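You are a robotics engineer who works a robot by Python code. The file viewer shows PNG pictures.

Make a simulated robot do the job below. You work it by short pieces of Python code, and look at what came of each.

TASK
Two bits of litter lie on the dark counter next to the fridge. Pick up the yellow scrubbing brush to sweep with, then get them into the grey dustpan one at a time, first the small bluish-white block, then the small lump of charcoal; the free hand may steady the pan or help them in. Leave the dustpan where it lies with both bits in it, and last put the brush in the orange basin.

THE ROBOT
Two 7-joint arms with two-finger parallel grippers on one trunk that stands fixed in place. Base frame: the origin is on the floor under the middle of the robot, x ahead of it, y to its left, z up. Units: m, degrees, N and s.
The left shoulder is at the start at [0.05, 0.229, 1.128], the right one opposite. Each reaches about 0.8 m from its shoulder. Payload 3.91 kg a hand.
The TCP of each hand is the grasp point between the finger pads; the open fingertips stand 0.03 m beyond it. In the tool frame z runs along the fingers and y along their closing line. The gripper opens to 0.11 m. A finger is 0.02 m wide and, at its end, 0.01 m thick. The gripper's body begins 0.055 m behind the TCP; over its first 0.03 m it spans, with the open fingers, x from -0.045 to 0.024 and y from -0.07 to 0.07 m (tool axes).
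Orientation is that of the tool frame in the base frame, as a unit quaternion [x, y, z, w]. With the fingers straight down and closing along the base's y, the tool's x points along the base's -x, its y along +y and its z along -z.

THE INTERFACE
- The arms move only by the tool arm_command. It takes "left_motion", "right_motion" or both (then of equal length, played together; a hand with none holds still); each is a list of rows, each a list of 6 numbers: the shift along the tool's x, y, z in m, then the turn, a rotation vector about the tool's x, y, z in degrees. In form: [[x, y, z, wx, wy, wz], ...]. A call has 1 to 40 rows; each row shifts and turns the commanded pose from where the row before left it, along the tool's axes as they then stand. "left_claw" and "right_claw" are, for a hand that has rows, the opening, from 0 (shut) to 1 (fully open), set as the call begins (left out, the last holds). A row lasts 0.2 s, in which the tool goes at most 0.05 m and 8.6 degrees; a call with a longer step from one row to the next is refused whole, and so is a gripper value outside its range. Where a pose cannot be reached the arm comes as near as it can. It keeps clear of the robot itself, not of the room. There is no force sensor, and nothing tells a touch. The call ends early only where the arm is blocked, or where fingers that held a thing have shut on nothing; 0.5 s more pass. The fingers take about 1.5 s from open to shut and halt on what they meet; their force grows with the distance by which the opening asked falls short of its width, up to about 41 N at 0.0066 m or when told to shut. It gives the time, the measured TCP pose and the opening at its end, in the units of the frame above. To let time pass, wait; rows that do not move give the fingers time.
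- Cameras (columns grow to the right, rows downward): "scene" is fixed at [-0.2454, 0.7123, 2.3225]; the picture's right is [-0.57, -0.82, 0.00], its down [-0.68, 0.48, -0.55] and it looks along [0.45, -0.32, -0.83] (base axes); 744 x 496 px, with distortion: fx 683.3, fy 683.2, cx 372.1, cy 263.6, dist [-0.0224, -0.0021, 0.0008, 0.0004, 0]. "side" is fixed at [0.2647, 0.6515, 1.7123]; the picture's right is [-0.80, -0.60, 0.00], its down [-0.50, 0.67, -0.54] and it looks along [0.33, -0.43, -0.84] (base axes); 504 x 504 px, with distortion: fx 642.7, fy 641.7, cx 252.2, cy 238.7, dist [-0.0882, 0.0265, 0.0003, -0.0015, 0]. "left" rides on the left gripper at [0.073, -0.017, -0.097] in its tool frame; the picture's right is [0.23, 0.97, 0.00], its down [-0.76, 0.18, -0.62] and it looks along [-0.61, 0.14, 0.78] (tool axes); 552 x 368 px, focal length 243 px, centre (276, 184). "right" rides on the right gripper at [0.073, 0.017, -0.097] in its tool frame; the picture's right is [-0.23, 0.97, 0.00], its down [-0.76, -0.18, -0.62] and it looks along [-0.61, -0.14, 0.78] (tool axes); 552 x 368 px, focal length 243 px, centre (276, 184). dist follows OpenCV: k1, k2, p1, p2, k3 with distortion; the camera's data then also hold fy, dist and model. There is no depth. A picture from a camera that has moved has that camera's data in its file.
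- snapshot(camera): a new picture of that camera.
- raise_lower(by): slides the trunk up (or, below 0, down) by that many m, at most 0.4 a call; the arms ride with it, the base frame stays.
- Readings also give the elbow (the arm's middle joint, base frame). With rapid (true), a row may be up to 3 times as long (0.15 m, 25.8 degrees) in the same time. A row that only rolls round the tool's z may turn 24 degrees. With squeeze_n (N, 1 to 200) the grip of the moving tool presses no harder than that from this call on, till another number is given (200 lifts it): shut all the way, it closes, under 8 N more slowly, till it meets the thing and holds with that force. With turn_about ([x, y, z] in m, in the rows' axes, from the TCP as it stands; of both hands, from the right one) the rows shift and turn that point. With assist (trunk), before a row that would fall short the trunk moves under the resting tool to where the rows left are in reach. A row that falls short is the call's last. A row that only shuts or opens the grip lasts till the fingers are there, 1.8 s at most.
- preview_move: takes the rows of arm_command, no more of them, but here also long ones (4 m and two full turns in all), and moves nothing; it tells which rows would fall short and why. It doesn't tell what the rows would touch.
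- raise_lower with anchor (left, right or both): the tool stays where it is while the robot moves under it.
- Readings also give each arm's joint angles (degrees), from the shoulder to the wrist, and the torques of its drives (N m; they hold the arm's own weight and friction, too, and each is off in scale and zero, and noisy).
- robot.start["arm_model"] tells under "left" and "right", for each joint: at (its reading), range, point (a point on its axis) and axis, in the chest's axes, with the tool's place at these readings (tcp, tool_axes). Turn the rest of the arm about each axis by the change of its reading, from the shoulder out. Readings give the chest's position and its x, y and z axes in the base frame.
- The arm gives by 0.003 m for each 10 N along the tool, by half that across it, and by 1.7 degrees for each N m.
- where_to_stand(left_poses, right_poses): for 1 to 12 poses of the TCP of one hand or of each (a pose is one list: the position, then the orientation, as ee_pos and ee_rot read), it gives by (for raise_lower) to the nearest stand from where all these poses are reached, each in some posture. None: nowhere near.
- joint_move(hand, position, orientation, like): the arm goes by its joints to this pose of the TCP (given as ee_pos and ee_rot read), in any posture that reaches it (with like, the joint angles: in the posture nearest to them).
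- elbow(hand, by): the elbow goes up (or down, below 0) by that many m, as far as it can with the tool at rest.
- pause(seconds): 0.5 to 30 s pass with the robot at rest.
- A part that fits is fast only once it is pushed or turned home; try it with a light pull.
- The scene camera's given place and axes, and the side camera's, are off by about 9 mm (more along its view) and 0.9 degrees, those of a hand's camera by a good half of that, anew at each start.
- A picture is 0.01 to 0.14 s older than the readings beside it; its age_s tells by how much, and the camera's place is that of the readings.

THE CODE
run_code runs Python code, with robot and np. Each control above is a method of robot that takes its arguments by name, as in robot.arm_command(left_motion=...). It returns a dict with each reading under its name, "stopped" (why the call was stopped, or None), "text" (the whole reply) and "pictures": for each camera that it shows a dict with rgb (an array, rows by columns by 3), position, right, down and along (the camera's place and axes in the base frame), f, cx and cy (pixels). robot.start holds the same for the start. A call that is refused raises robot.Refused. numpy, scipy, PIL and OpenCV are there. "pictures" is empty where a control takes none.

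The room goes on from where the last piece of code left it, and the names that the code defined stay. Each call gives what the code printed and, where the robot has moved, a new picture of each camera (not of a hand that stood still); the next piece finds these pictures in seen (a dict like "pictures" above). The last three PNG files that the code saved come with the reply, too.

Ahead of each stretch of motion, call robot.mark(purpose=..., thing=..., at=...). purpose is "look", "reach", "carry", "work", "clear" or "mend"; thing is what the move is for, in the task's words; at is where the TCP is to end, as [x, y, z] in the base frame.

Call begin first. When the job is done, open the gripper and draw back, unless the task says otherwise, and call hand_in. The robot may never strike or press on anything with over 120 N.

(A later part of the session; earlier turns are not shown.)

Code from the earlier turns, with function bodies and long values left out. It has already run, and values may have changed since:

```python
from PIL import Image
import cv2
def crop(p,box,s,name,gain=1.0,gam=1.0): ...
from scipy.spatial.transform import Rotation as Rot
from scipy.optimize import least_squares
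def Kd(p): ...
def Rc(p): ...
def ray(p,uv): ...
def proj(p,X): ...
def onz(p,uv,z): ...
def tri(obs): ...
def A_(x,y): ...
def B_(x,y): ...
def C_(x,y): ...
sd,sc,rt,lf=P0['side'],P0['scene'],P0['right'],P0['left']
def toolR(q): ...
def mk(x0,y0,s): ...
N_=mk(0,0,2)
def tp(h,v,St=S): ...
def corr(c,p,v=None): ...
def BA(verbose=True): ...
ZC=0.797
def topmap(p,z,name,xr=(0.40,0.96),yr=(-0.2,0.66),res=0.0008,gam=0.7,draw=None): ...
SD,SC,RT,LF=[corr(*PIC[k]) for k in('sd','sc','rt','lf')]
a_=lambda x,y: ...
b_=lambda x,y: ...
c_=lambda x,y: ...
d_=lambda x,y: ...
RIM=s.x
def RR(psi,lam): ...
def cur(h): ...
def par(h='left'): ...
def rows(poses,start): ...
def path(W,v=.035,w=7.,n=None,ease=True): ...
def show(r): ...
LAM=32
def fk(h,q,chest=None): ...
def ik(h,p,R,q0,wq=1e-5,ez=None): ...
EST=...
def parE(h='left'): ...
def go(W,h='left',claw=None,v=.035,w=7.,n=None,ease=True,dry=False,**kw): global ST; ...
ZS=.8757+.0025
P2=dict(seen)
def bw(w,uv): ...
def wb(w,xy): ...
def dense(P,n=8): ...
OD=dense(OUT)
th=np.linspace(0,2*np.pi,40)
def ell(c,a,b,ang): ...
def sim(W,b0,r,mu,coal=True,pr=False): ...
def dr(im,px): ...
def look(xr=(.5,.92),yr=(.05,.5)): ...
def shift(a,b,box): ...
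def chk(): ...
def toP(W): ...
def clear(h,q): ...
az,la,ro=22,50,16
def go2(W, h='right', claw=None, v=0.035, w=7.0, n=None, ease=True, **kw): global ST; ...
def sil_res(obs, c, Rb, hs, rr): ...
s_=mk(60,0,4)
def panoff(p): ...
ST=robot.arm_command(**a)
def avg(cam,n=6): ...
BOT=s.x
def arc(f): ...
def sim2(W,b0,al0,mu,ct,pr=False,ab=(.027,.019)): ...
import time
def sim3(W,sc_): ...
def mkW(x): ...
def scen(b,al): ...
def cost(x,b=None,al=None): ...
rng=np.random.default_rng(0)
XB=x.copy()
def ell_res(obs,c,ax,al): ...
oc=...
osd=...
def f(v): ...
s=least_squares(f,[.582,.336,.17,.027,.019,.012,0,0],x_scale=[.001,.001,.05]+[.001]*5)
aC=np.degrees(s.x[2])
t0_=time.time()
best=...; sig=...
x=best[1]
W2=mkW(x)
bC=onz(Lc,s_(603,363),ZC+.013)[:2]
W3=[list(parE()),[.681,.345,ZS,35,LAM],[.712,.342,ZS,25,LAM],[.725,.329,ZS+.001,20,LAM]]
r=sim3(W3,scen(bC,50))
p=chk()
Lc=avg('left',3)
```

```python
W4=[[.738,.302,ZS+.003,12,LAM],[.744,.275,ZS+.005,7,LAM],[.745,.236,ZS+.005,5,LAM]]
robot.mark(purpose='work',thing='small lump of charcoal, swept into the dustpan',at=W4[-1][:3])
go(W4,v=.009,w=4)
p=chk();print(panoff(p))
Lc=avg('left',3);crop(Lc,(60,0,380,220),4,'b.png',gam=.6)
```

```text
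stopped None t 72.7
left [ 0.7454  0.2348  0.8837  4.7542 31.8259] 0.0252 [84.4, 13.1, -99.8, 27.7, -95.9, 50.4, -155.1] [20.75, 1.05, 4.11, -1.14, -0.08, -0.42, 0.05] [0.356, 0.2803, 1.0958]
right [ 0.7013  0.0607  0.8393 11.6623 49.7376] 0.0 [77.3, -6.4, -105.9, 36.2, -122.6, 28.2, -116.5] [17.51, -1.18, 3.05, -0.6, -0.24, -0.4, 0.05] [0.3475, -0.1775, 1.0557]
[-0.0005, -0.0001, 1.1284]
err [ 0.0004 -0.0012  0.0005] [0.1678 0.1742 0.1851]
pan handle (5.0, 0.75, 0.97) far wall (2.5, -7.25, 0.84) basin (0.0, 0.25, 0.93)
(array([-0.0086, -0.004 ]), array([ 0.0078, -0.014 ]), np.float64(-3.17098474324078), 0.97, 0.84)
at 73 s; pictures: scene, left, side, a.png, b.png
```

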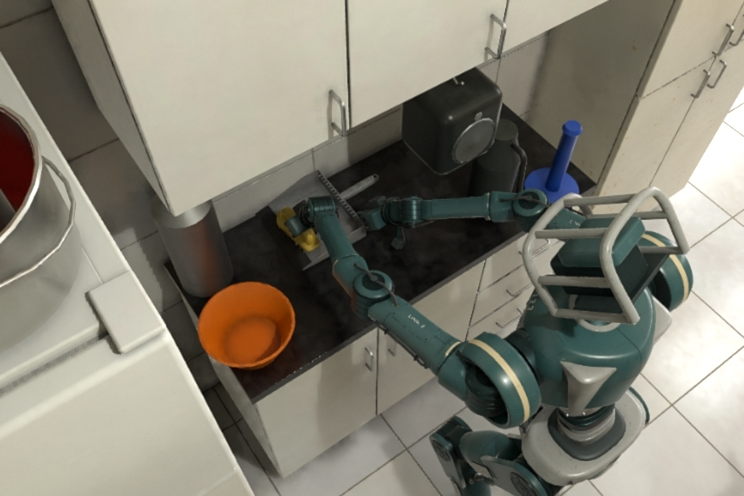

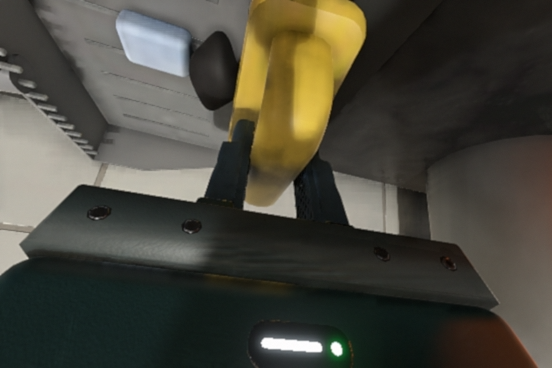

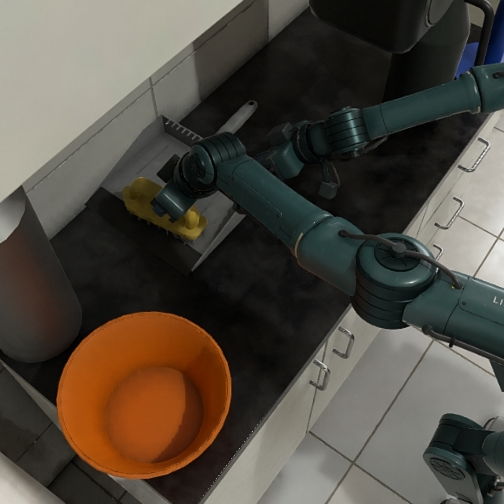

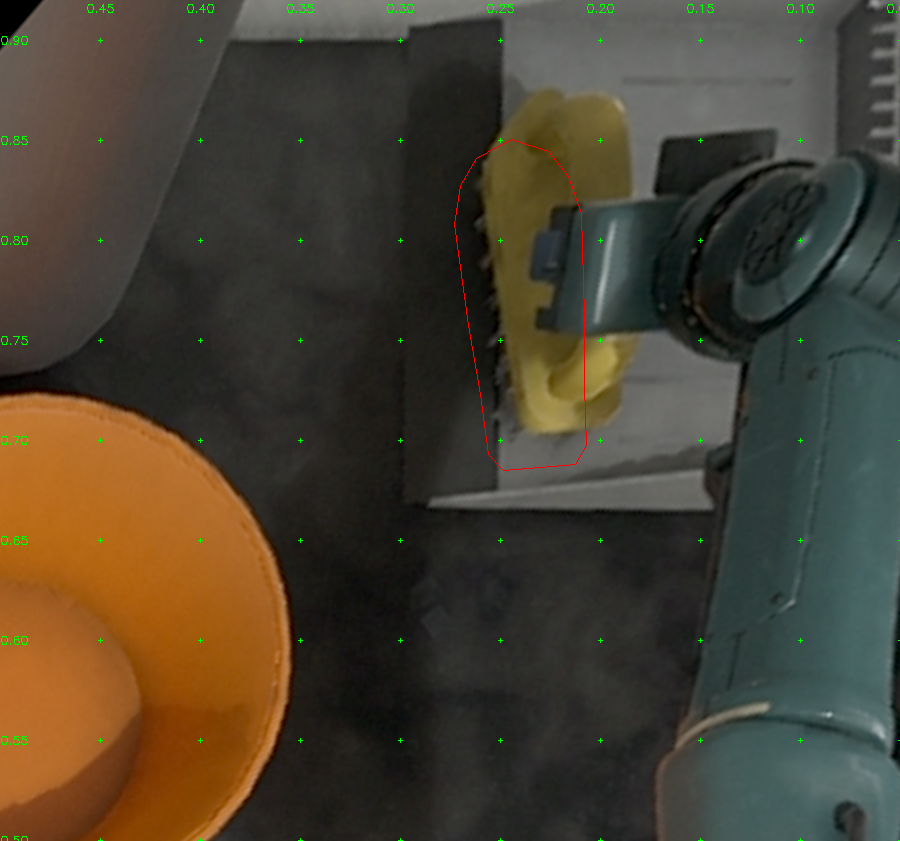

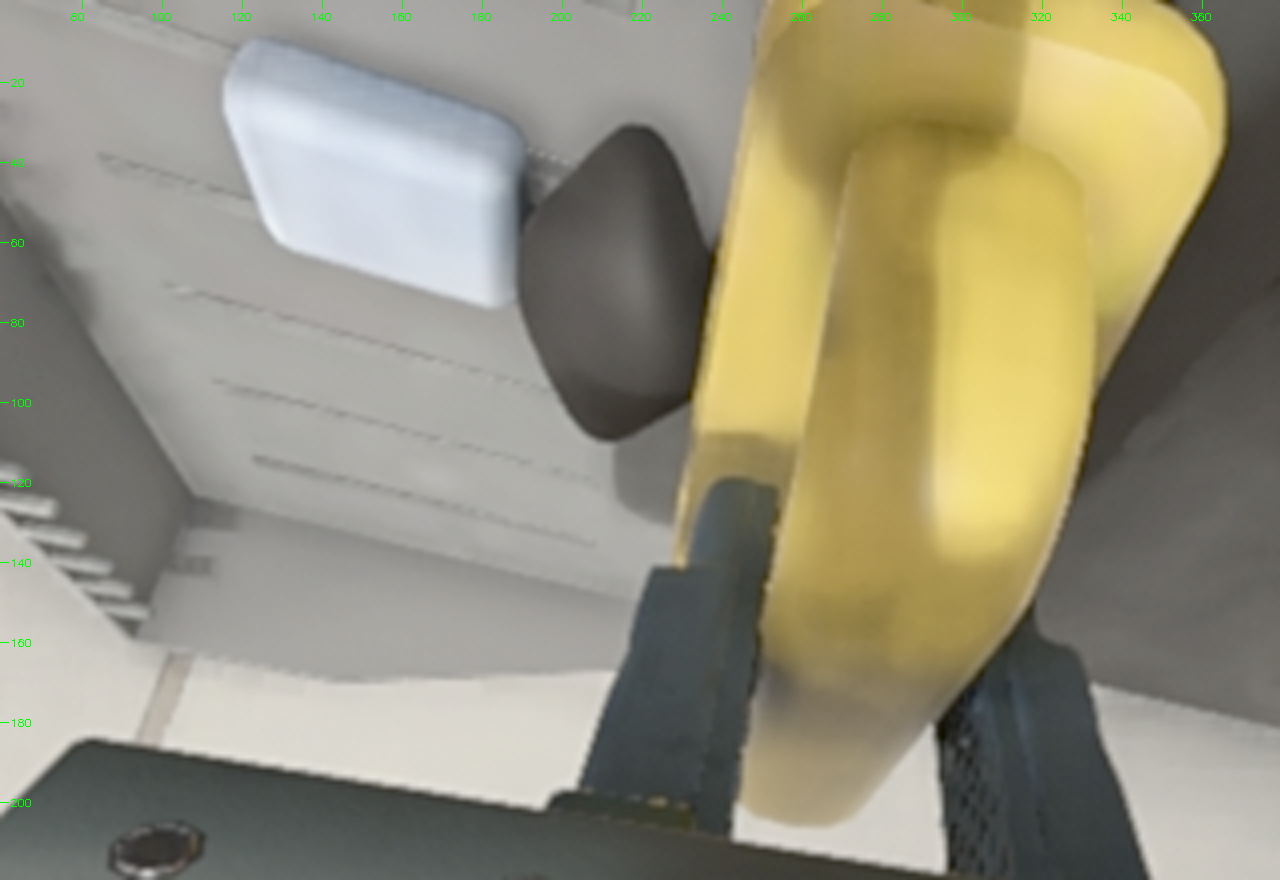

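```python
pR=EST['right'][0]
Wb=[[*pR,az,la,ro],[.69,.044,.843,az,la,ro],[.58,.012,.865,az,la,ro],[.45,-.04,.925,az,37,18]]
robot.mark(purpose='clear',thing='grey dustpan',at=Wb[-1][:3])
go2(Wb,v=[.012,.03,.035])
print(clear('right',ST['right_joint angles']))
p=chk()
# brush points in the tool frame
Rg0=RR(0,LAM)
BR=np.array([(-.05,.019),(0,.0226),(.06,.027),(.08,.02),(.094,0)]);BR=np.vstack([BR,BR*[1,-1]])
BP=np.vstack([np.c_[OD,np.full(len(OD),-.0567)],np.c_[OD,np.full(len(OD),-.043)],np.c_[BR,np.full(len(BR),-.0787)],[[.09,0,-.005],[-.046,0,-.005]]])@Rg0
def basin_gap(w):
    p_,R=toP([w])[0];X=p_+BP@R.T;h=X[:,2]-ZC;r=np.linalg.norm(X[:,:2]-RIM[:2],axis=1);g=(.071+.41*h-r)*.925;u=wb(w,X[:,:2])[:,0]
    return g[u>0].min(),g[u<0].min(),h.min()-.003
inner=np.array([onz(SD,N_(*q),ZC+.003)[:2] for q in[(310,731),(380,758),(407,825),(385,893),(310,926),(240,900),(212,830),(240,762)]])
s=least_squares(lambda v:np.linalg.norm(inner-v[:2],axis=1)-v[2],[.56,.5,.07]);print('basin floor',s.x)
for lam in(32,28,26,24,20):
    bst=None
    for du in np.arange(-.045,-.005,.001):
        for z in np.arange(.878,.92,.001):
            w=[RIM[0]+du*np.cos(np.radians(35)),RIM[1]+du*np.sin(np.radians(35)),z,35,lam];g=basin_gap(w)
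            if min(g)>0.0005:
                if bst is None or z<bst[0][2]:bst=(w,g,du)
                break
    p_,R=toP([bst[0]])[0];print(lam,np.round(bst[0],4),np.round(bst[1],4),round(bst[2],3),'cam z',(p_+R@[.073,-.017,-.097])[2],'com z',(p_+R@(np.array([.023,0,-.04])@Rg0))[2])
```

```text
stopped None t 75.6
left [ 0.7453  0.2349  0.8836  4.8643 31.8246] 0.0252 [84.3, 13.2, -99.8, 27.8, -95.9, 50.3, -155.0] [21.06, 0.88, 3.52, -1.03, -0.29, -0.49, 0.08] [0.3541, 0.2819, 1.0927]
right [ 0.4474 -0.0412  0.9219  7.3349 36.3759] 0.0 [92.7, 32.0, -104.0, 122.0, -132.3, 67.4, -82.0] [12.39, 0.16, 5.29, 0.75, -0.41, -0.02, 0.06] [0.325, -0.3754, 1.1378]
[-0.0006, -0.0001, 1.1286]
err [-0.0026 -0.0012 -0.0031] [-0.1995 -0.2598  0.2866]
(np.float64(0.086), np.float64(0.088), array([ 0.3224, -0.3769,  1.1366]), array([ 0.3413, -0.0836,  1.0733]))
pan handle (5.0, 0.75, 0.97) far wall (2.5, -7.25, 0.84) basin (0.0, 0.25, 0.93)
basin floor [0.5604 0.4985 0.072 ]
32 [ 0.5426  0.4868  0.887  35.     32.    ] [0.0006 0.0011 0.0083] -0.022 cam z 0.9305765590381494 com z 0.847
28 [ 0.5443  0.4879  0.89   35.     28.    ] [0.001  0.0006 0.0049] -0.02 cam z 0.9413744924239459 com z 0.8484930390934922
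26 [ 0.5451  0.4885  0.892  35.     26.    ] [0.0017 0.0007 0.0039] -0.019 cam z 0.9471819287754166 com z 0.849814969530113
24 [ 0.5467  0.4897  0.892  35.     24.    ] [0.0007 0.001  0.001 ] -0.017 cam z 0.9509221344467989 com z 0.8491882959282557
20 [ 0.5467  0.4897  0.898  35.     20.    ] [0.0053 0.0006 0.0015] -0.017 cam z 0.9641827137534593 com z 0.8540921270818393
at 76 s; pictures: scene, right, side, a.png
```

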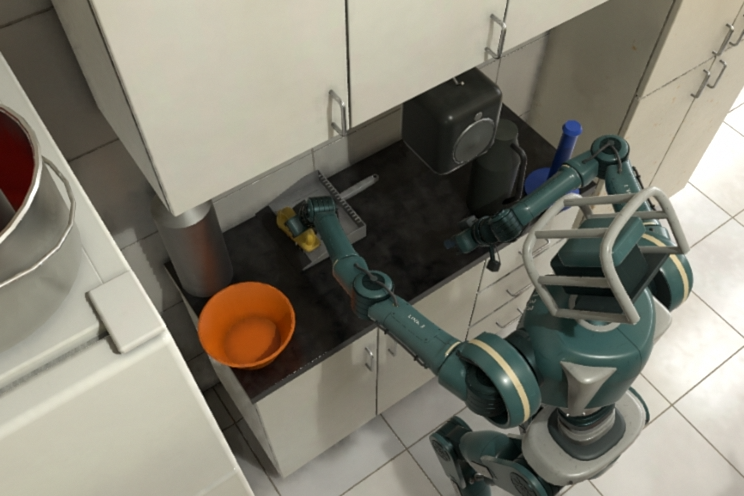

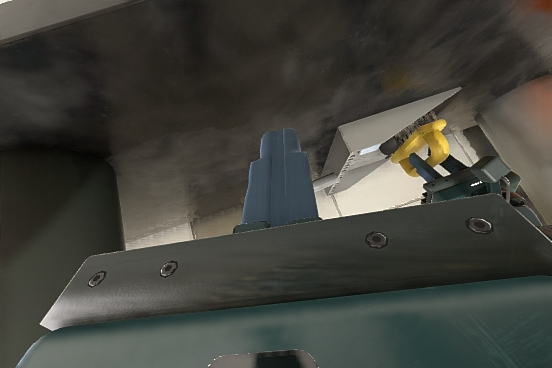

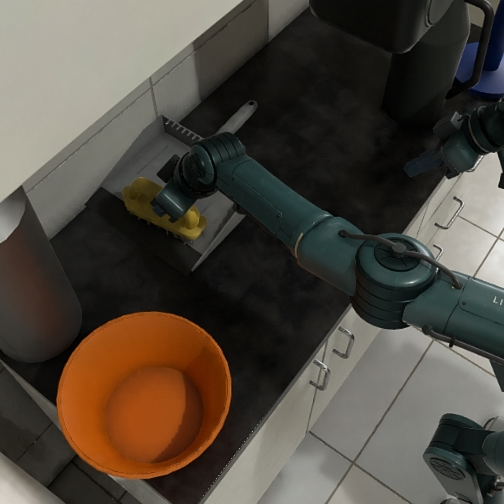

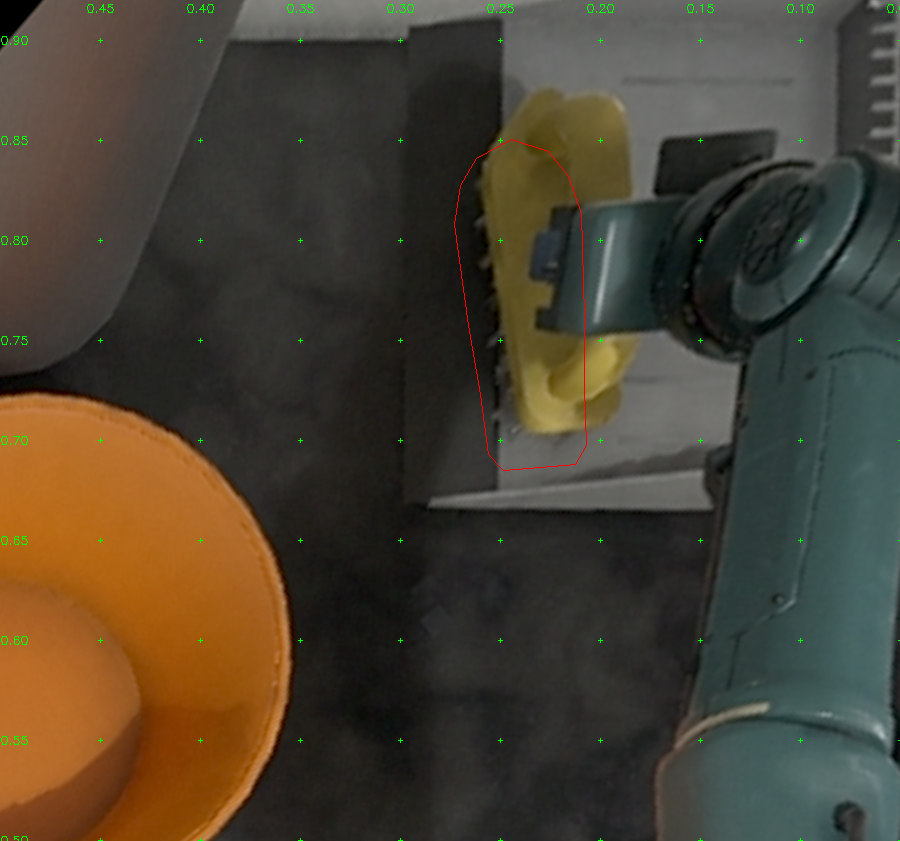

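```python
WB=[.5451,.4885,.892,35,26]
Wc=[[.744,.262,ZS+.007,5,LAM],[.715,.29,.94,10,31],[.645,.36,1.01,22,29],[.56,.472,1.012,33,26.5],[.5451,.4885,.98,35,26]]
vv=[.007,.025,.032,.032,.02]
Pp=path([parE()]+Wc,v=.005,ease=False);dm=[];db=[]
for p_,R in toP(Pp):
    X=p_+BP@R.T;r=np.linalg.norm(X[:,:2]-RIM[:2],axis=1);dm.append(np.hypot(r-.114,X[:,2]-.899).min());db.append(np.linalg.norm(X[:,:2]-BOT[:2],axis=1).min()-BOT[2])
print(min(dm),min(db));assert min(dm)>.012 and min(db)>.02
robot.mark(purpose='carry',thing='yellow scrubbing brush, into the orange basin',at=WB[:3])
go(Wc,v=vv)
p=chk()
Lb=avg('left',3);im=np.ascontiguousarray(cv2.resize(Lb['rgb'],None,fx=2,fy=2))
for rr_,z in[(.072,ZC+.003),(.115,.898)]:
    X=np.c_[RIM[0]+rr_*np.cos(th),RIM[1]+rr_*np.sin(th),np.full(len(th),z)];X=X[(X-Lb['position'])@Lb['along']>.02]
    for q in proj(Lb,X): cv2.circle(im,(int(2*q[0]+1),int(2*q[1]+1)),2,(0,255,0),-1)
Image.fromarray(im).save('b.png')
```

```text
0.026878041637698653 0.04457246964350686
stopped None t 79.9
left [ 0.5452  0.4874  0.9798 34.7604 26.1649] 0.0252 [107.8, 67.1, -110.0, 85.3, -104.4, 71.4, -124.4] [12.4, -3.92, 8.46, -1.16, -0.68, -0.37, 0.04] [0.183, 0.5052, 1.1632]
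right [ 0.4474 -0.041   0.9218  7.3349 36.3759] 0.0 [92.7, 32.0, -104.0, 122.0, -132.3, 67.4, -82.0] [11.86, -0.28, 5.19, 0.73, -0.5, -0.09, 0.1] [0.325, -0.3754, 1.1378]
[-0.0005, 0.0, 1.1285]
err [ 0.0001 -0.0011 -0.0002] [ 0.0659 -0.165   0.2346]
pan handle (5.0, 0.75, 0.97) far wall (2.25, -7.25, 0.84) basin (0.0, 0.0, 0.68)
at 80 s; pictures: scene, left, side, a.png, b.png
```

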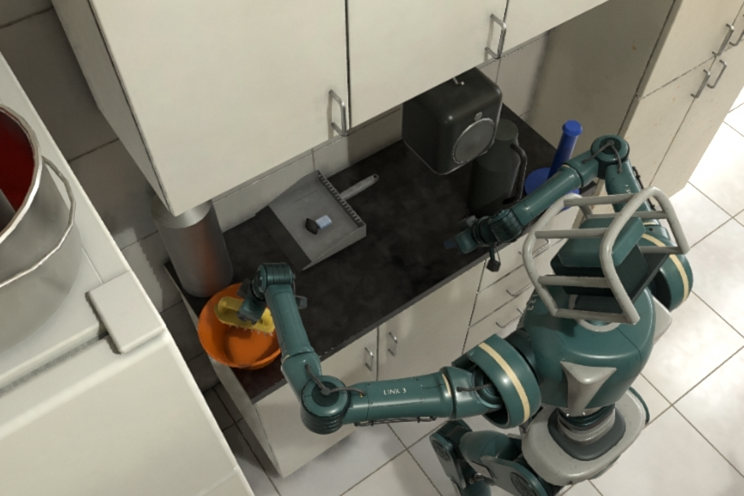

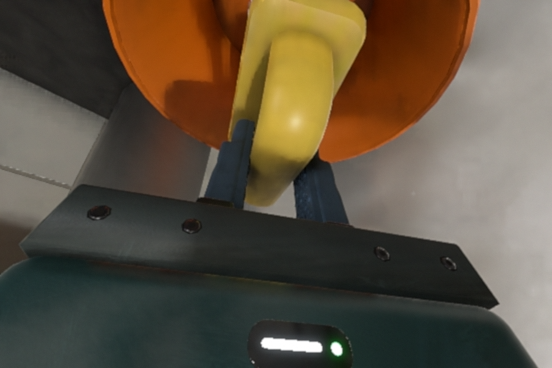

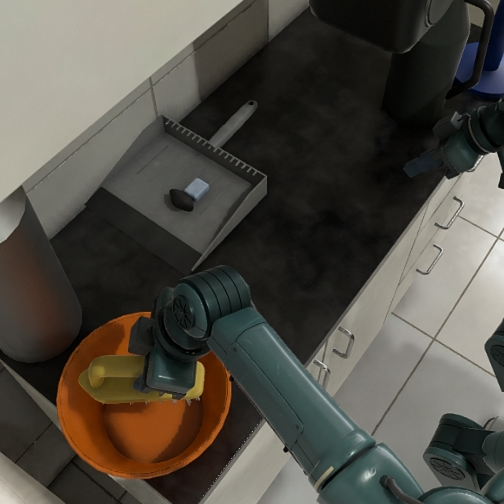

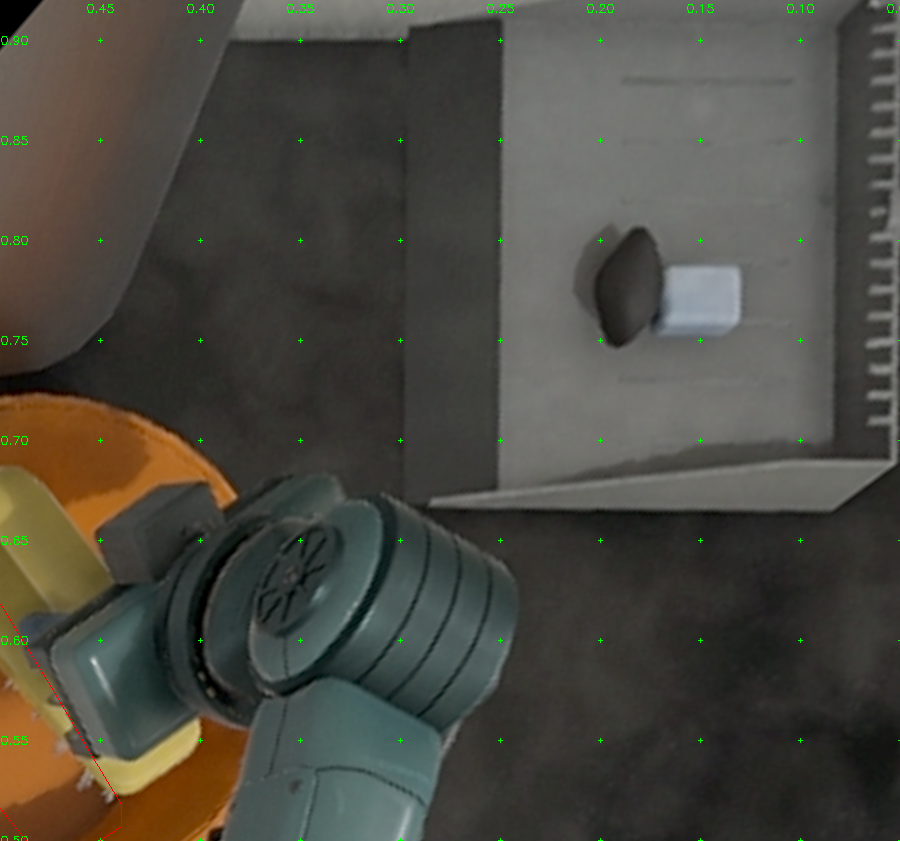

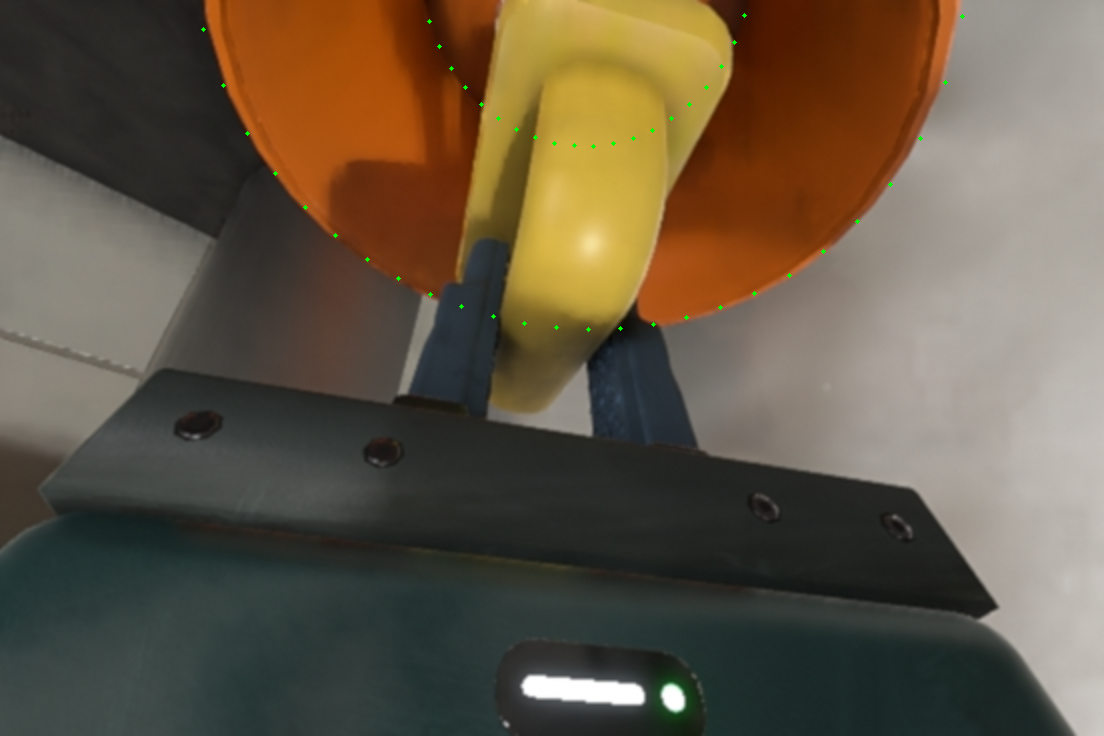

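```python
PF=dict(seen)
robot.mark(purpose='carry',thing='yellow scrubbing brush, into the orange basin',at=WB[:3])
go([[*WB[:2],.91,35,26],WB],v=[.02,.008])
```

```text
stopped None t 81.7
left [ 0.5463  0.4886  0.8957 35.0245 26.4119] 0.0252 [97.6, 66.0, -112.0, 84.0, -108.8, 60.5, -119.1] [8.64, -1.13, 5.44, -0.27, -0.01, -0.14, 0.11] [0.1905, 0.5049, 1.1408]
right [ 0.4469 -0.0414  0.9222  7.1967 36.46  ] 0.0 [92.7, 32.0, -104.0, 122.0, -132.3, 67.4, -82.0] [11.83, 0.43, 5.27, 0.64, -0.57, -0.08, 0.11] [0.325, -0.3754, 1.1378]
[-0.0011, -0.0005, 1.1287]
err [0.0012 0.0001 0.0037] [ 0.0684 -0.4119 -0.061 ]
at 82 s; pictures: scene, left, side
```

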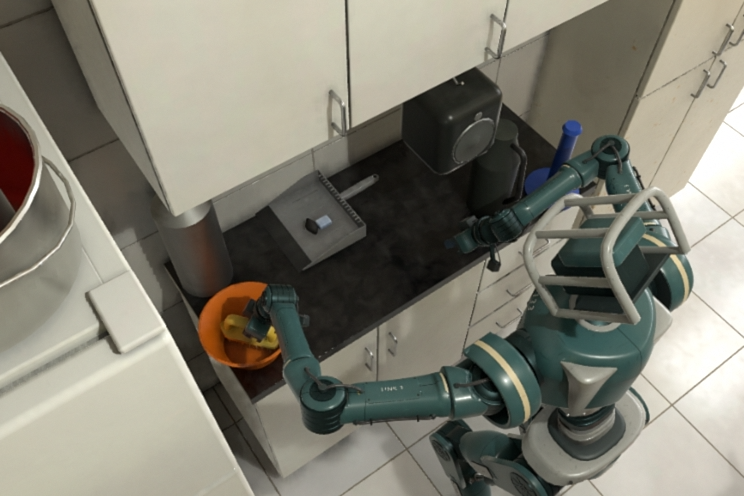

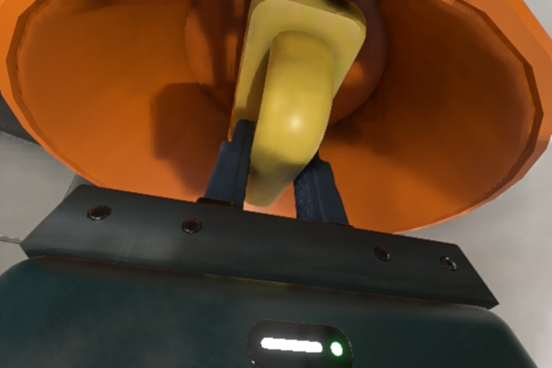

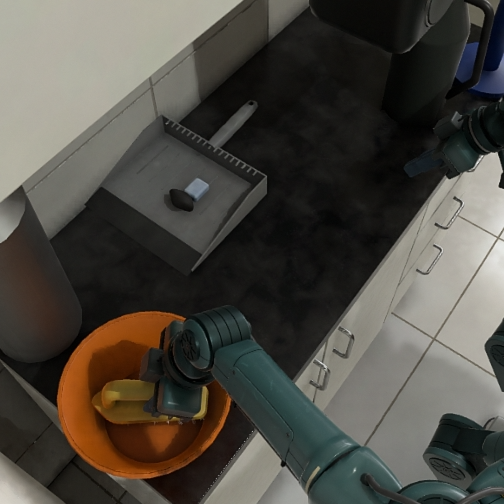

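```python
Wd=[[.518,.47,.985,35,26],[.43,.40,1.06,35,26]]
robot.mark(purpose='clear',thing='yellow scrubbing brush',at=Wd[-1][:3])
ST=robot.arm_command(left_motion=[[0]*6],left_claw=.6);show(ST)
go(Wd,v=[.022,.035])
p=chk();print(panoff(p))
pe=avg('side',4);crop(pe,(40,90,290,490),2.5 if False else 2,'a.png',gam=.7)
se=avg('scene',4)
print('jug',shift(P2['side'],pe,(440,22,484,60)),'bottle',shift(sd,pe,(22,190,80,340)),'speaker',shift(sc,se,(420,90,490,140)),'towel holder',shift(sc,se,(526,168,548,182)),'basin',shift(sd,pe,(56,330,100,470)))
Image.fromarray(np.clip(np.abs(se['rgb'].astype(int)-sc['rgb'])*3,0,255).astype(np.uint8)).save('b.png')
```

```text
stopped None t 82.7
left [ 0.5443  0.4879  0.892  35.0473 25.9594] 0.0656 [97.1, 66.0, -112.0, 83.6, -108.4, 59.9, -119.4] [13.12, -0.63, 7.56, -0.78, -0.47, -0.17, 0.08] [0.1917, 0.5061, 1.1385]
right [ 0.4473 -0.0411  0.9219  7.3349 36.3759] 0.0 [92.8, 32.0, -104.0, 122.0, -132.3, 67.4, -82.0] [11.97, 0.27, 5.52, 0.69, -0.51, 0.0, 0.08] [0.325, -0.3754, 1.1378]
[-0.0006, -0.0002, 1.1285]
stopped None t 85.1
left [ 0.4294  0.4     1.058  35.1533 25.9873] 0.0656 [119.5, 77.9, -102.7, 117.8, -102.2, 94.2, -107.8] [8.1, -6.71, 7.13, -1.48, -0.48, -0.1, 0.06] [0.1247, 0.5284, 1.1674]
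right [ 0.4473 -0.0411  0.9218  7.3349 36.3759] 0.0 [92.9, 32.0, -103.9, 122.0, -132.1, 67.4, -82.1] [12.08, -0.34, 5.59, 0.51, -0.47, 0.0, 0.12] [0.323, -0.3785, 1.1364]
[-0.0003, -0.0002, 1.1276]
err [-0.0006  0.     -0.002 ] [-0.1892  0.013  -0.0783]
pan handle (5.0, 0.75, 0.97) far wall (2.25, -7.25, 0.84) basin (0.75, -1.0, 0.9)
(array([-0.0086, -0.004 ]), array([ 0.0081, -0.0137]), np.float64(-3.21385325228259), 0.97, 0.84)
jug (0.0, 0.0, 0.95) bottle (0.0, 0.0, 1.0) speaker (0.0, 0.0, 1.0) towel holder (0.5, -0.75, 0.8) basin (0.25, -0.25, 0.95)
at 85 s; pictures: scene, left, side, a.png, b.png
```

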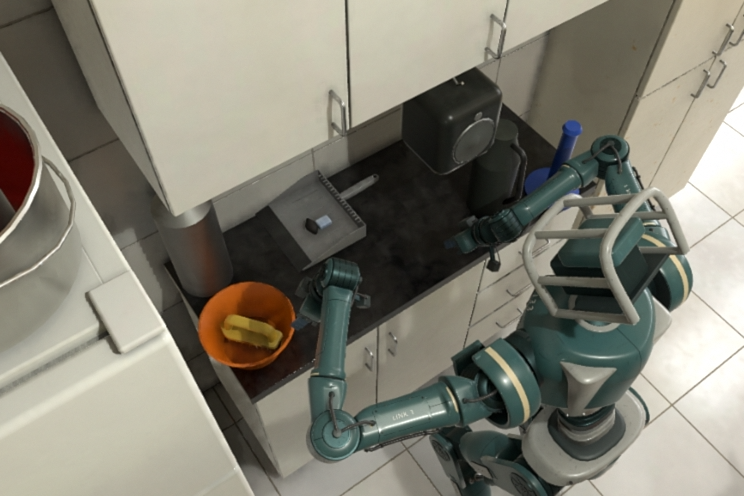

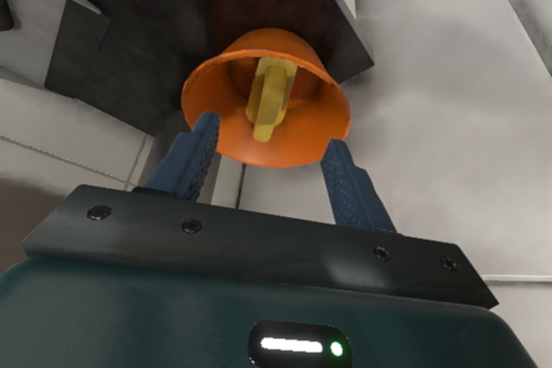

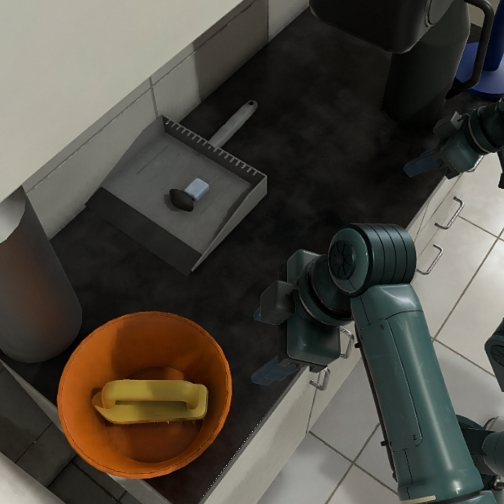

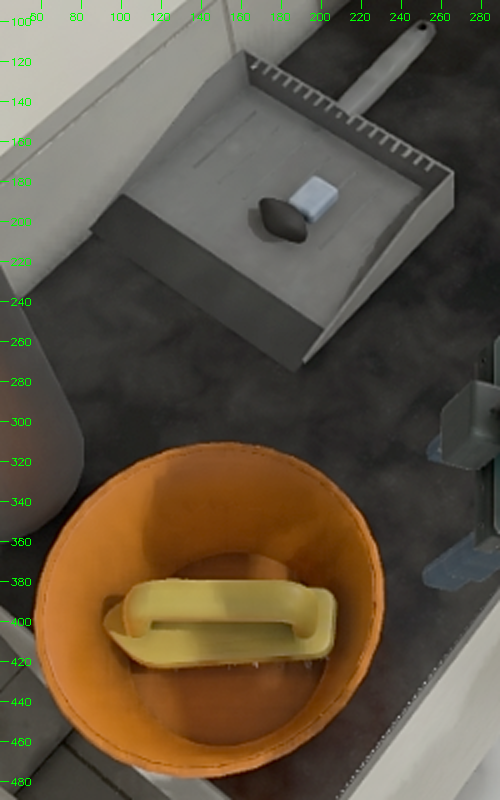

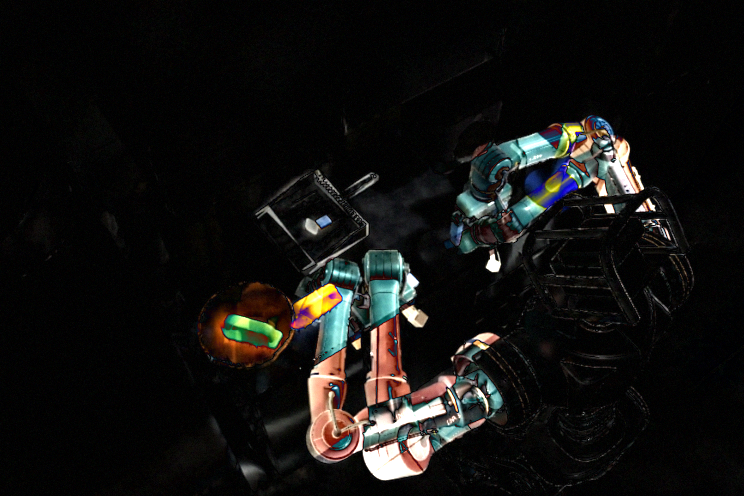

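```python
robot.mark(purpose='clear',thing='free hand, opened at the end',at=EST['right'][0].tolist())
ST=robot.arm_command(right_motion=[[0]*6],right_claw=.6);show(ST)
print(shift(pe,robot.snapshot(camera='side')['pictures']['side'],(160,172,214,216)))
```

```text
stopped None t 86.3
left [ 0.4299  0.4001  1.0575 35.1609 25.8808] 0.0656 [119.4, 77.8, -102.7, 117.6, -102.1, 94.1, -107.9] [8.52, -6.14, 7.15, -1.18, -0.62, -0.12, 0.07] [0.1247, 0.5284, 1.1674]
right [ 0.4473 -0.0411  0.9218  7.3349 36.3759] 0.066 [92.9, 32.0, -103.9, 122.0, -132.1, 67.4, -82.1] [12.29, 0.35, 5.58, 0.96, -0.53, -0.04, 0.07] [0.323, -0.3785, 1.1364]
[-0.0003, -0.0002, 1.1276]
(0.0, 0.0, 1.0)
at 86 s; pictures: scene, right, side
```

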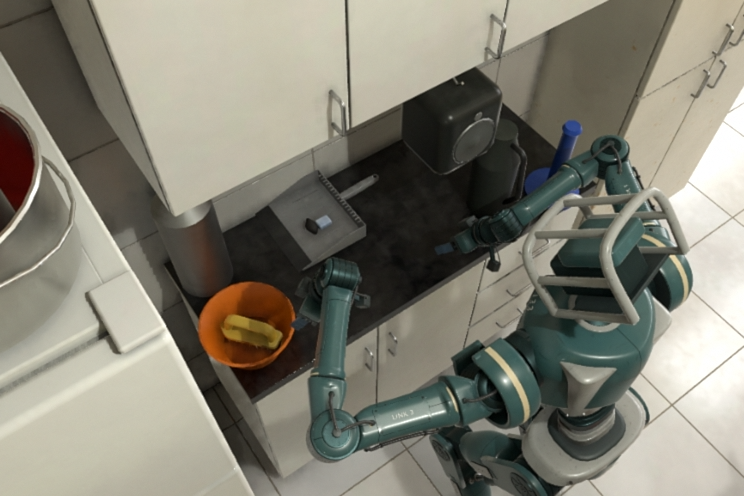

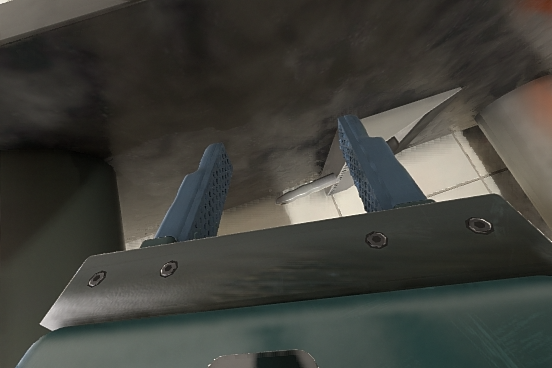

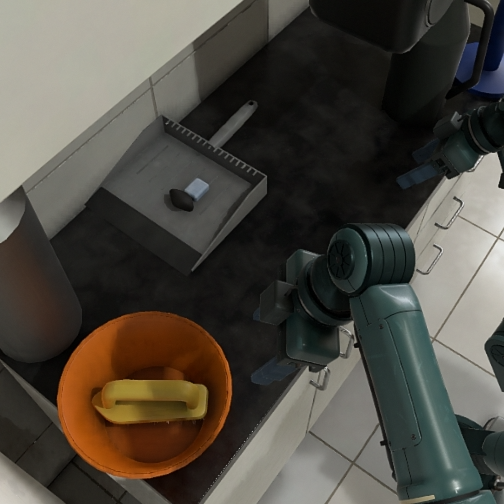

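Request:
hand_in()

```text
Handed in.
```

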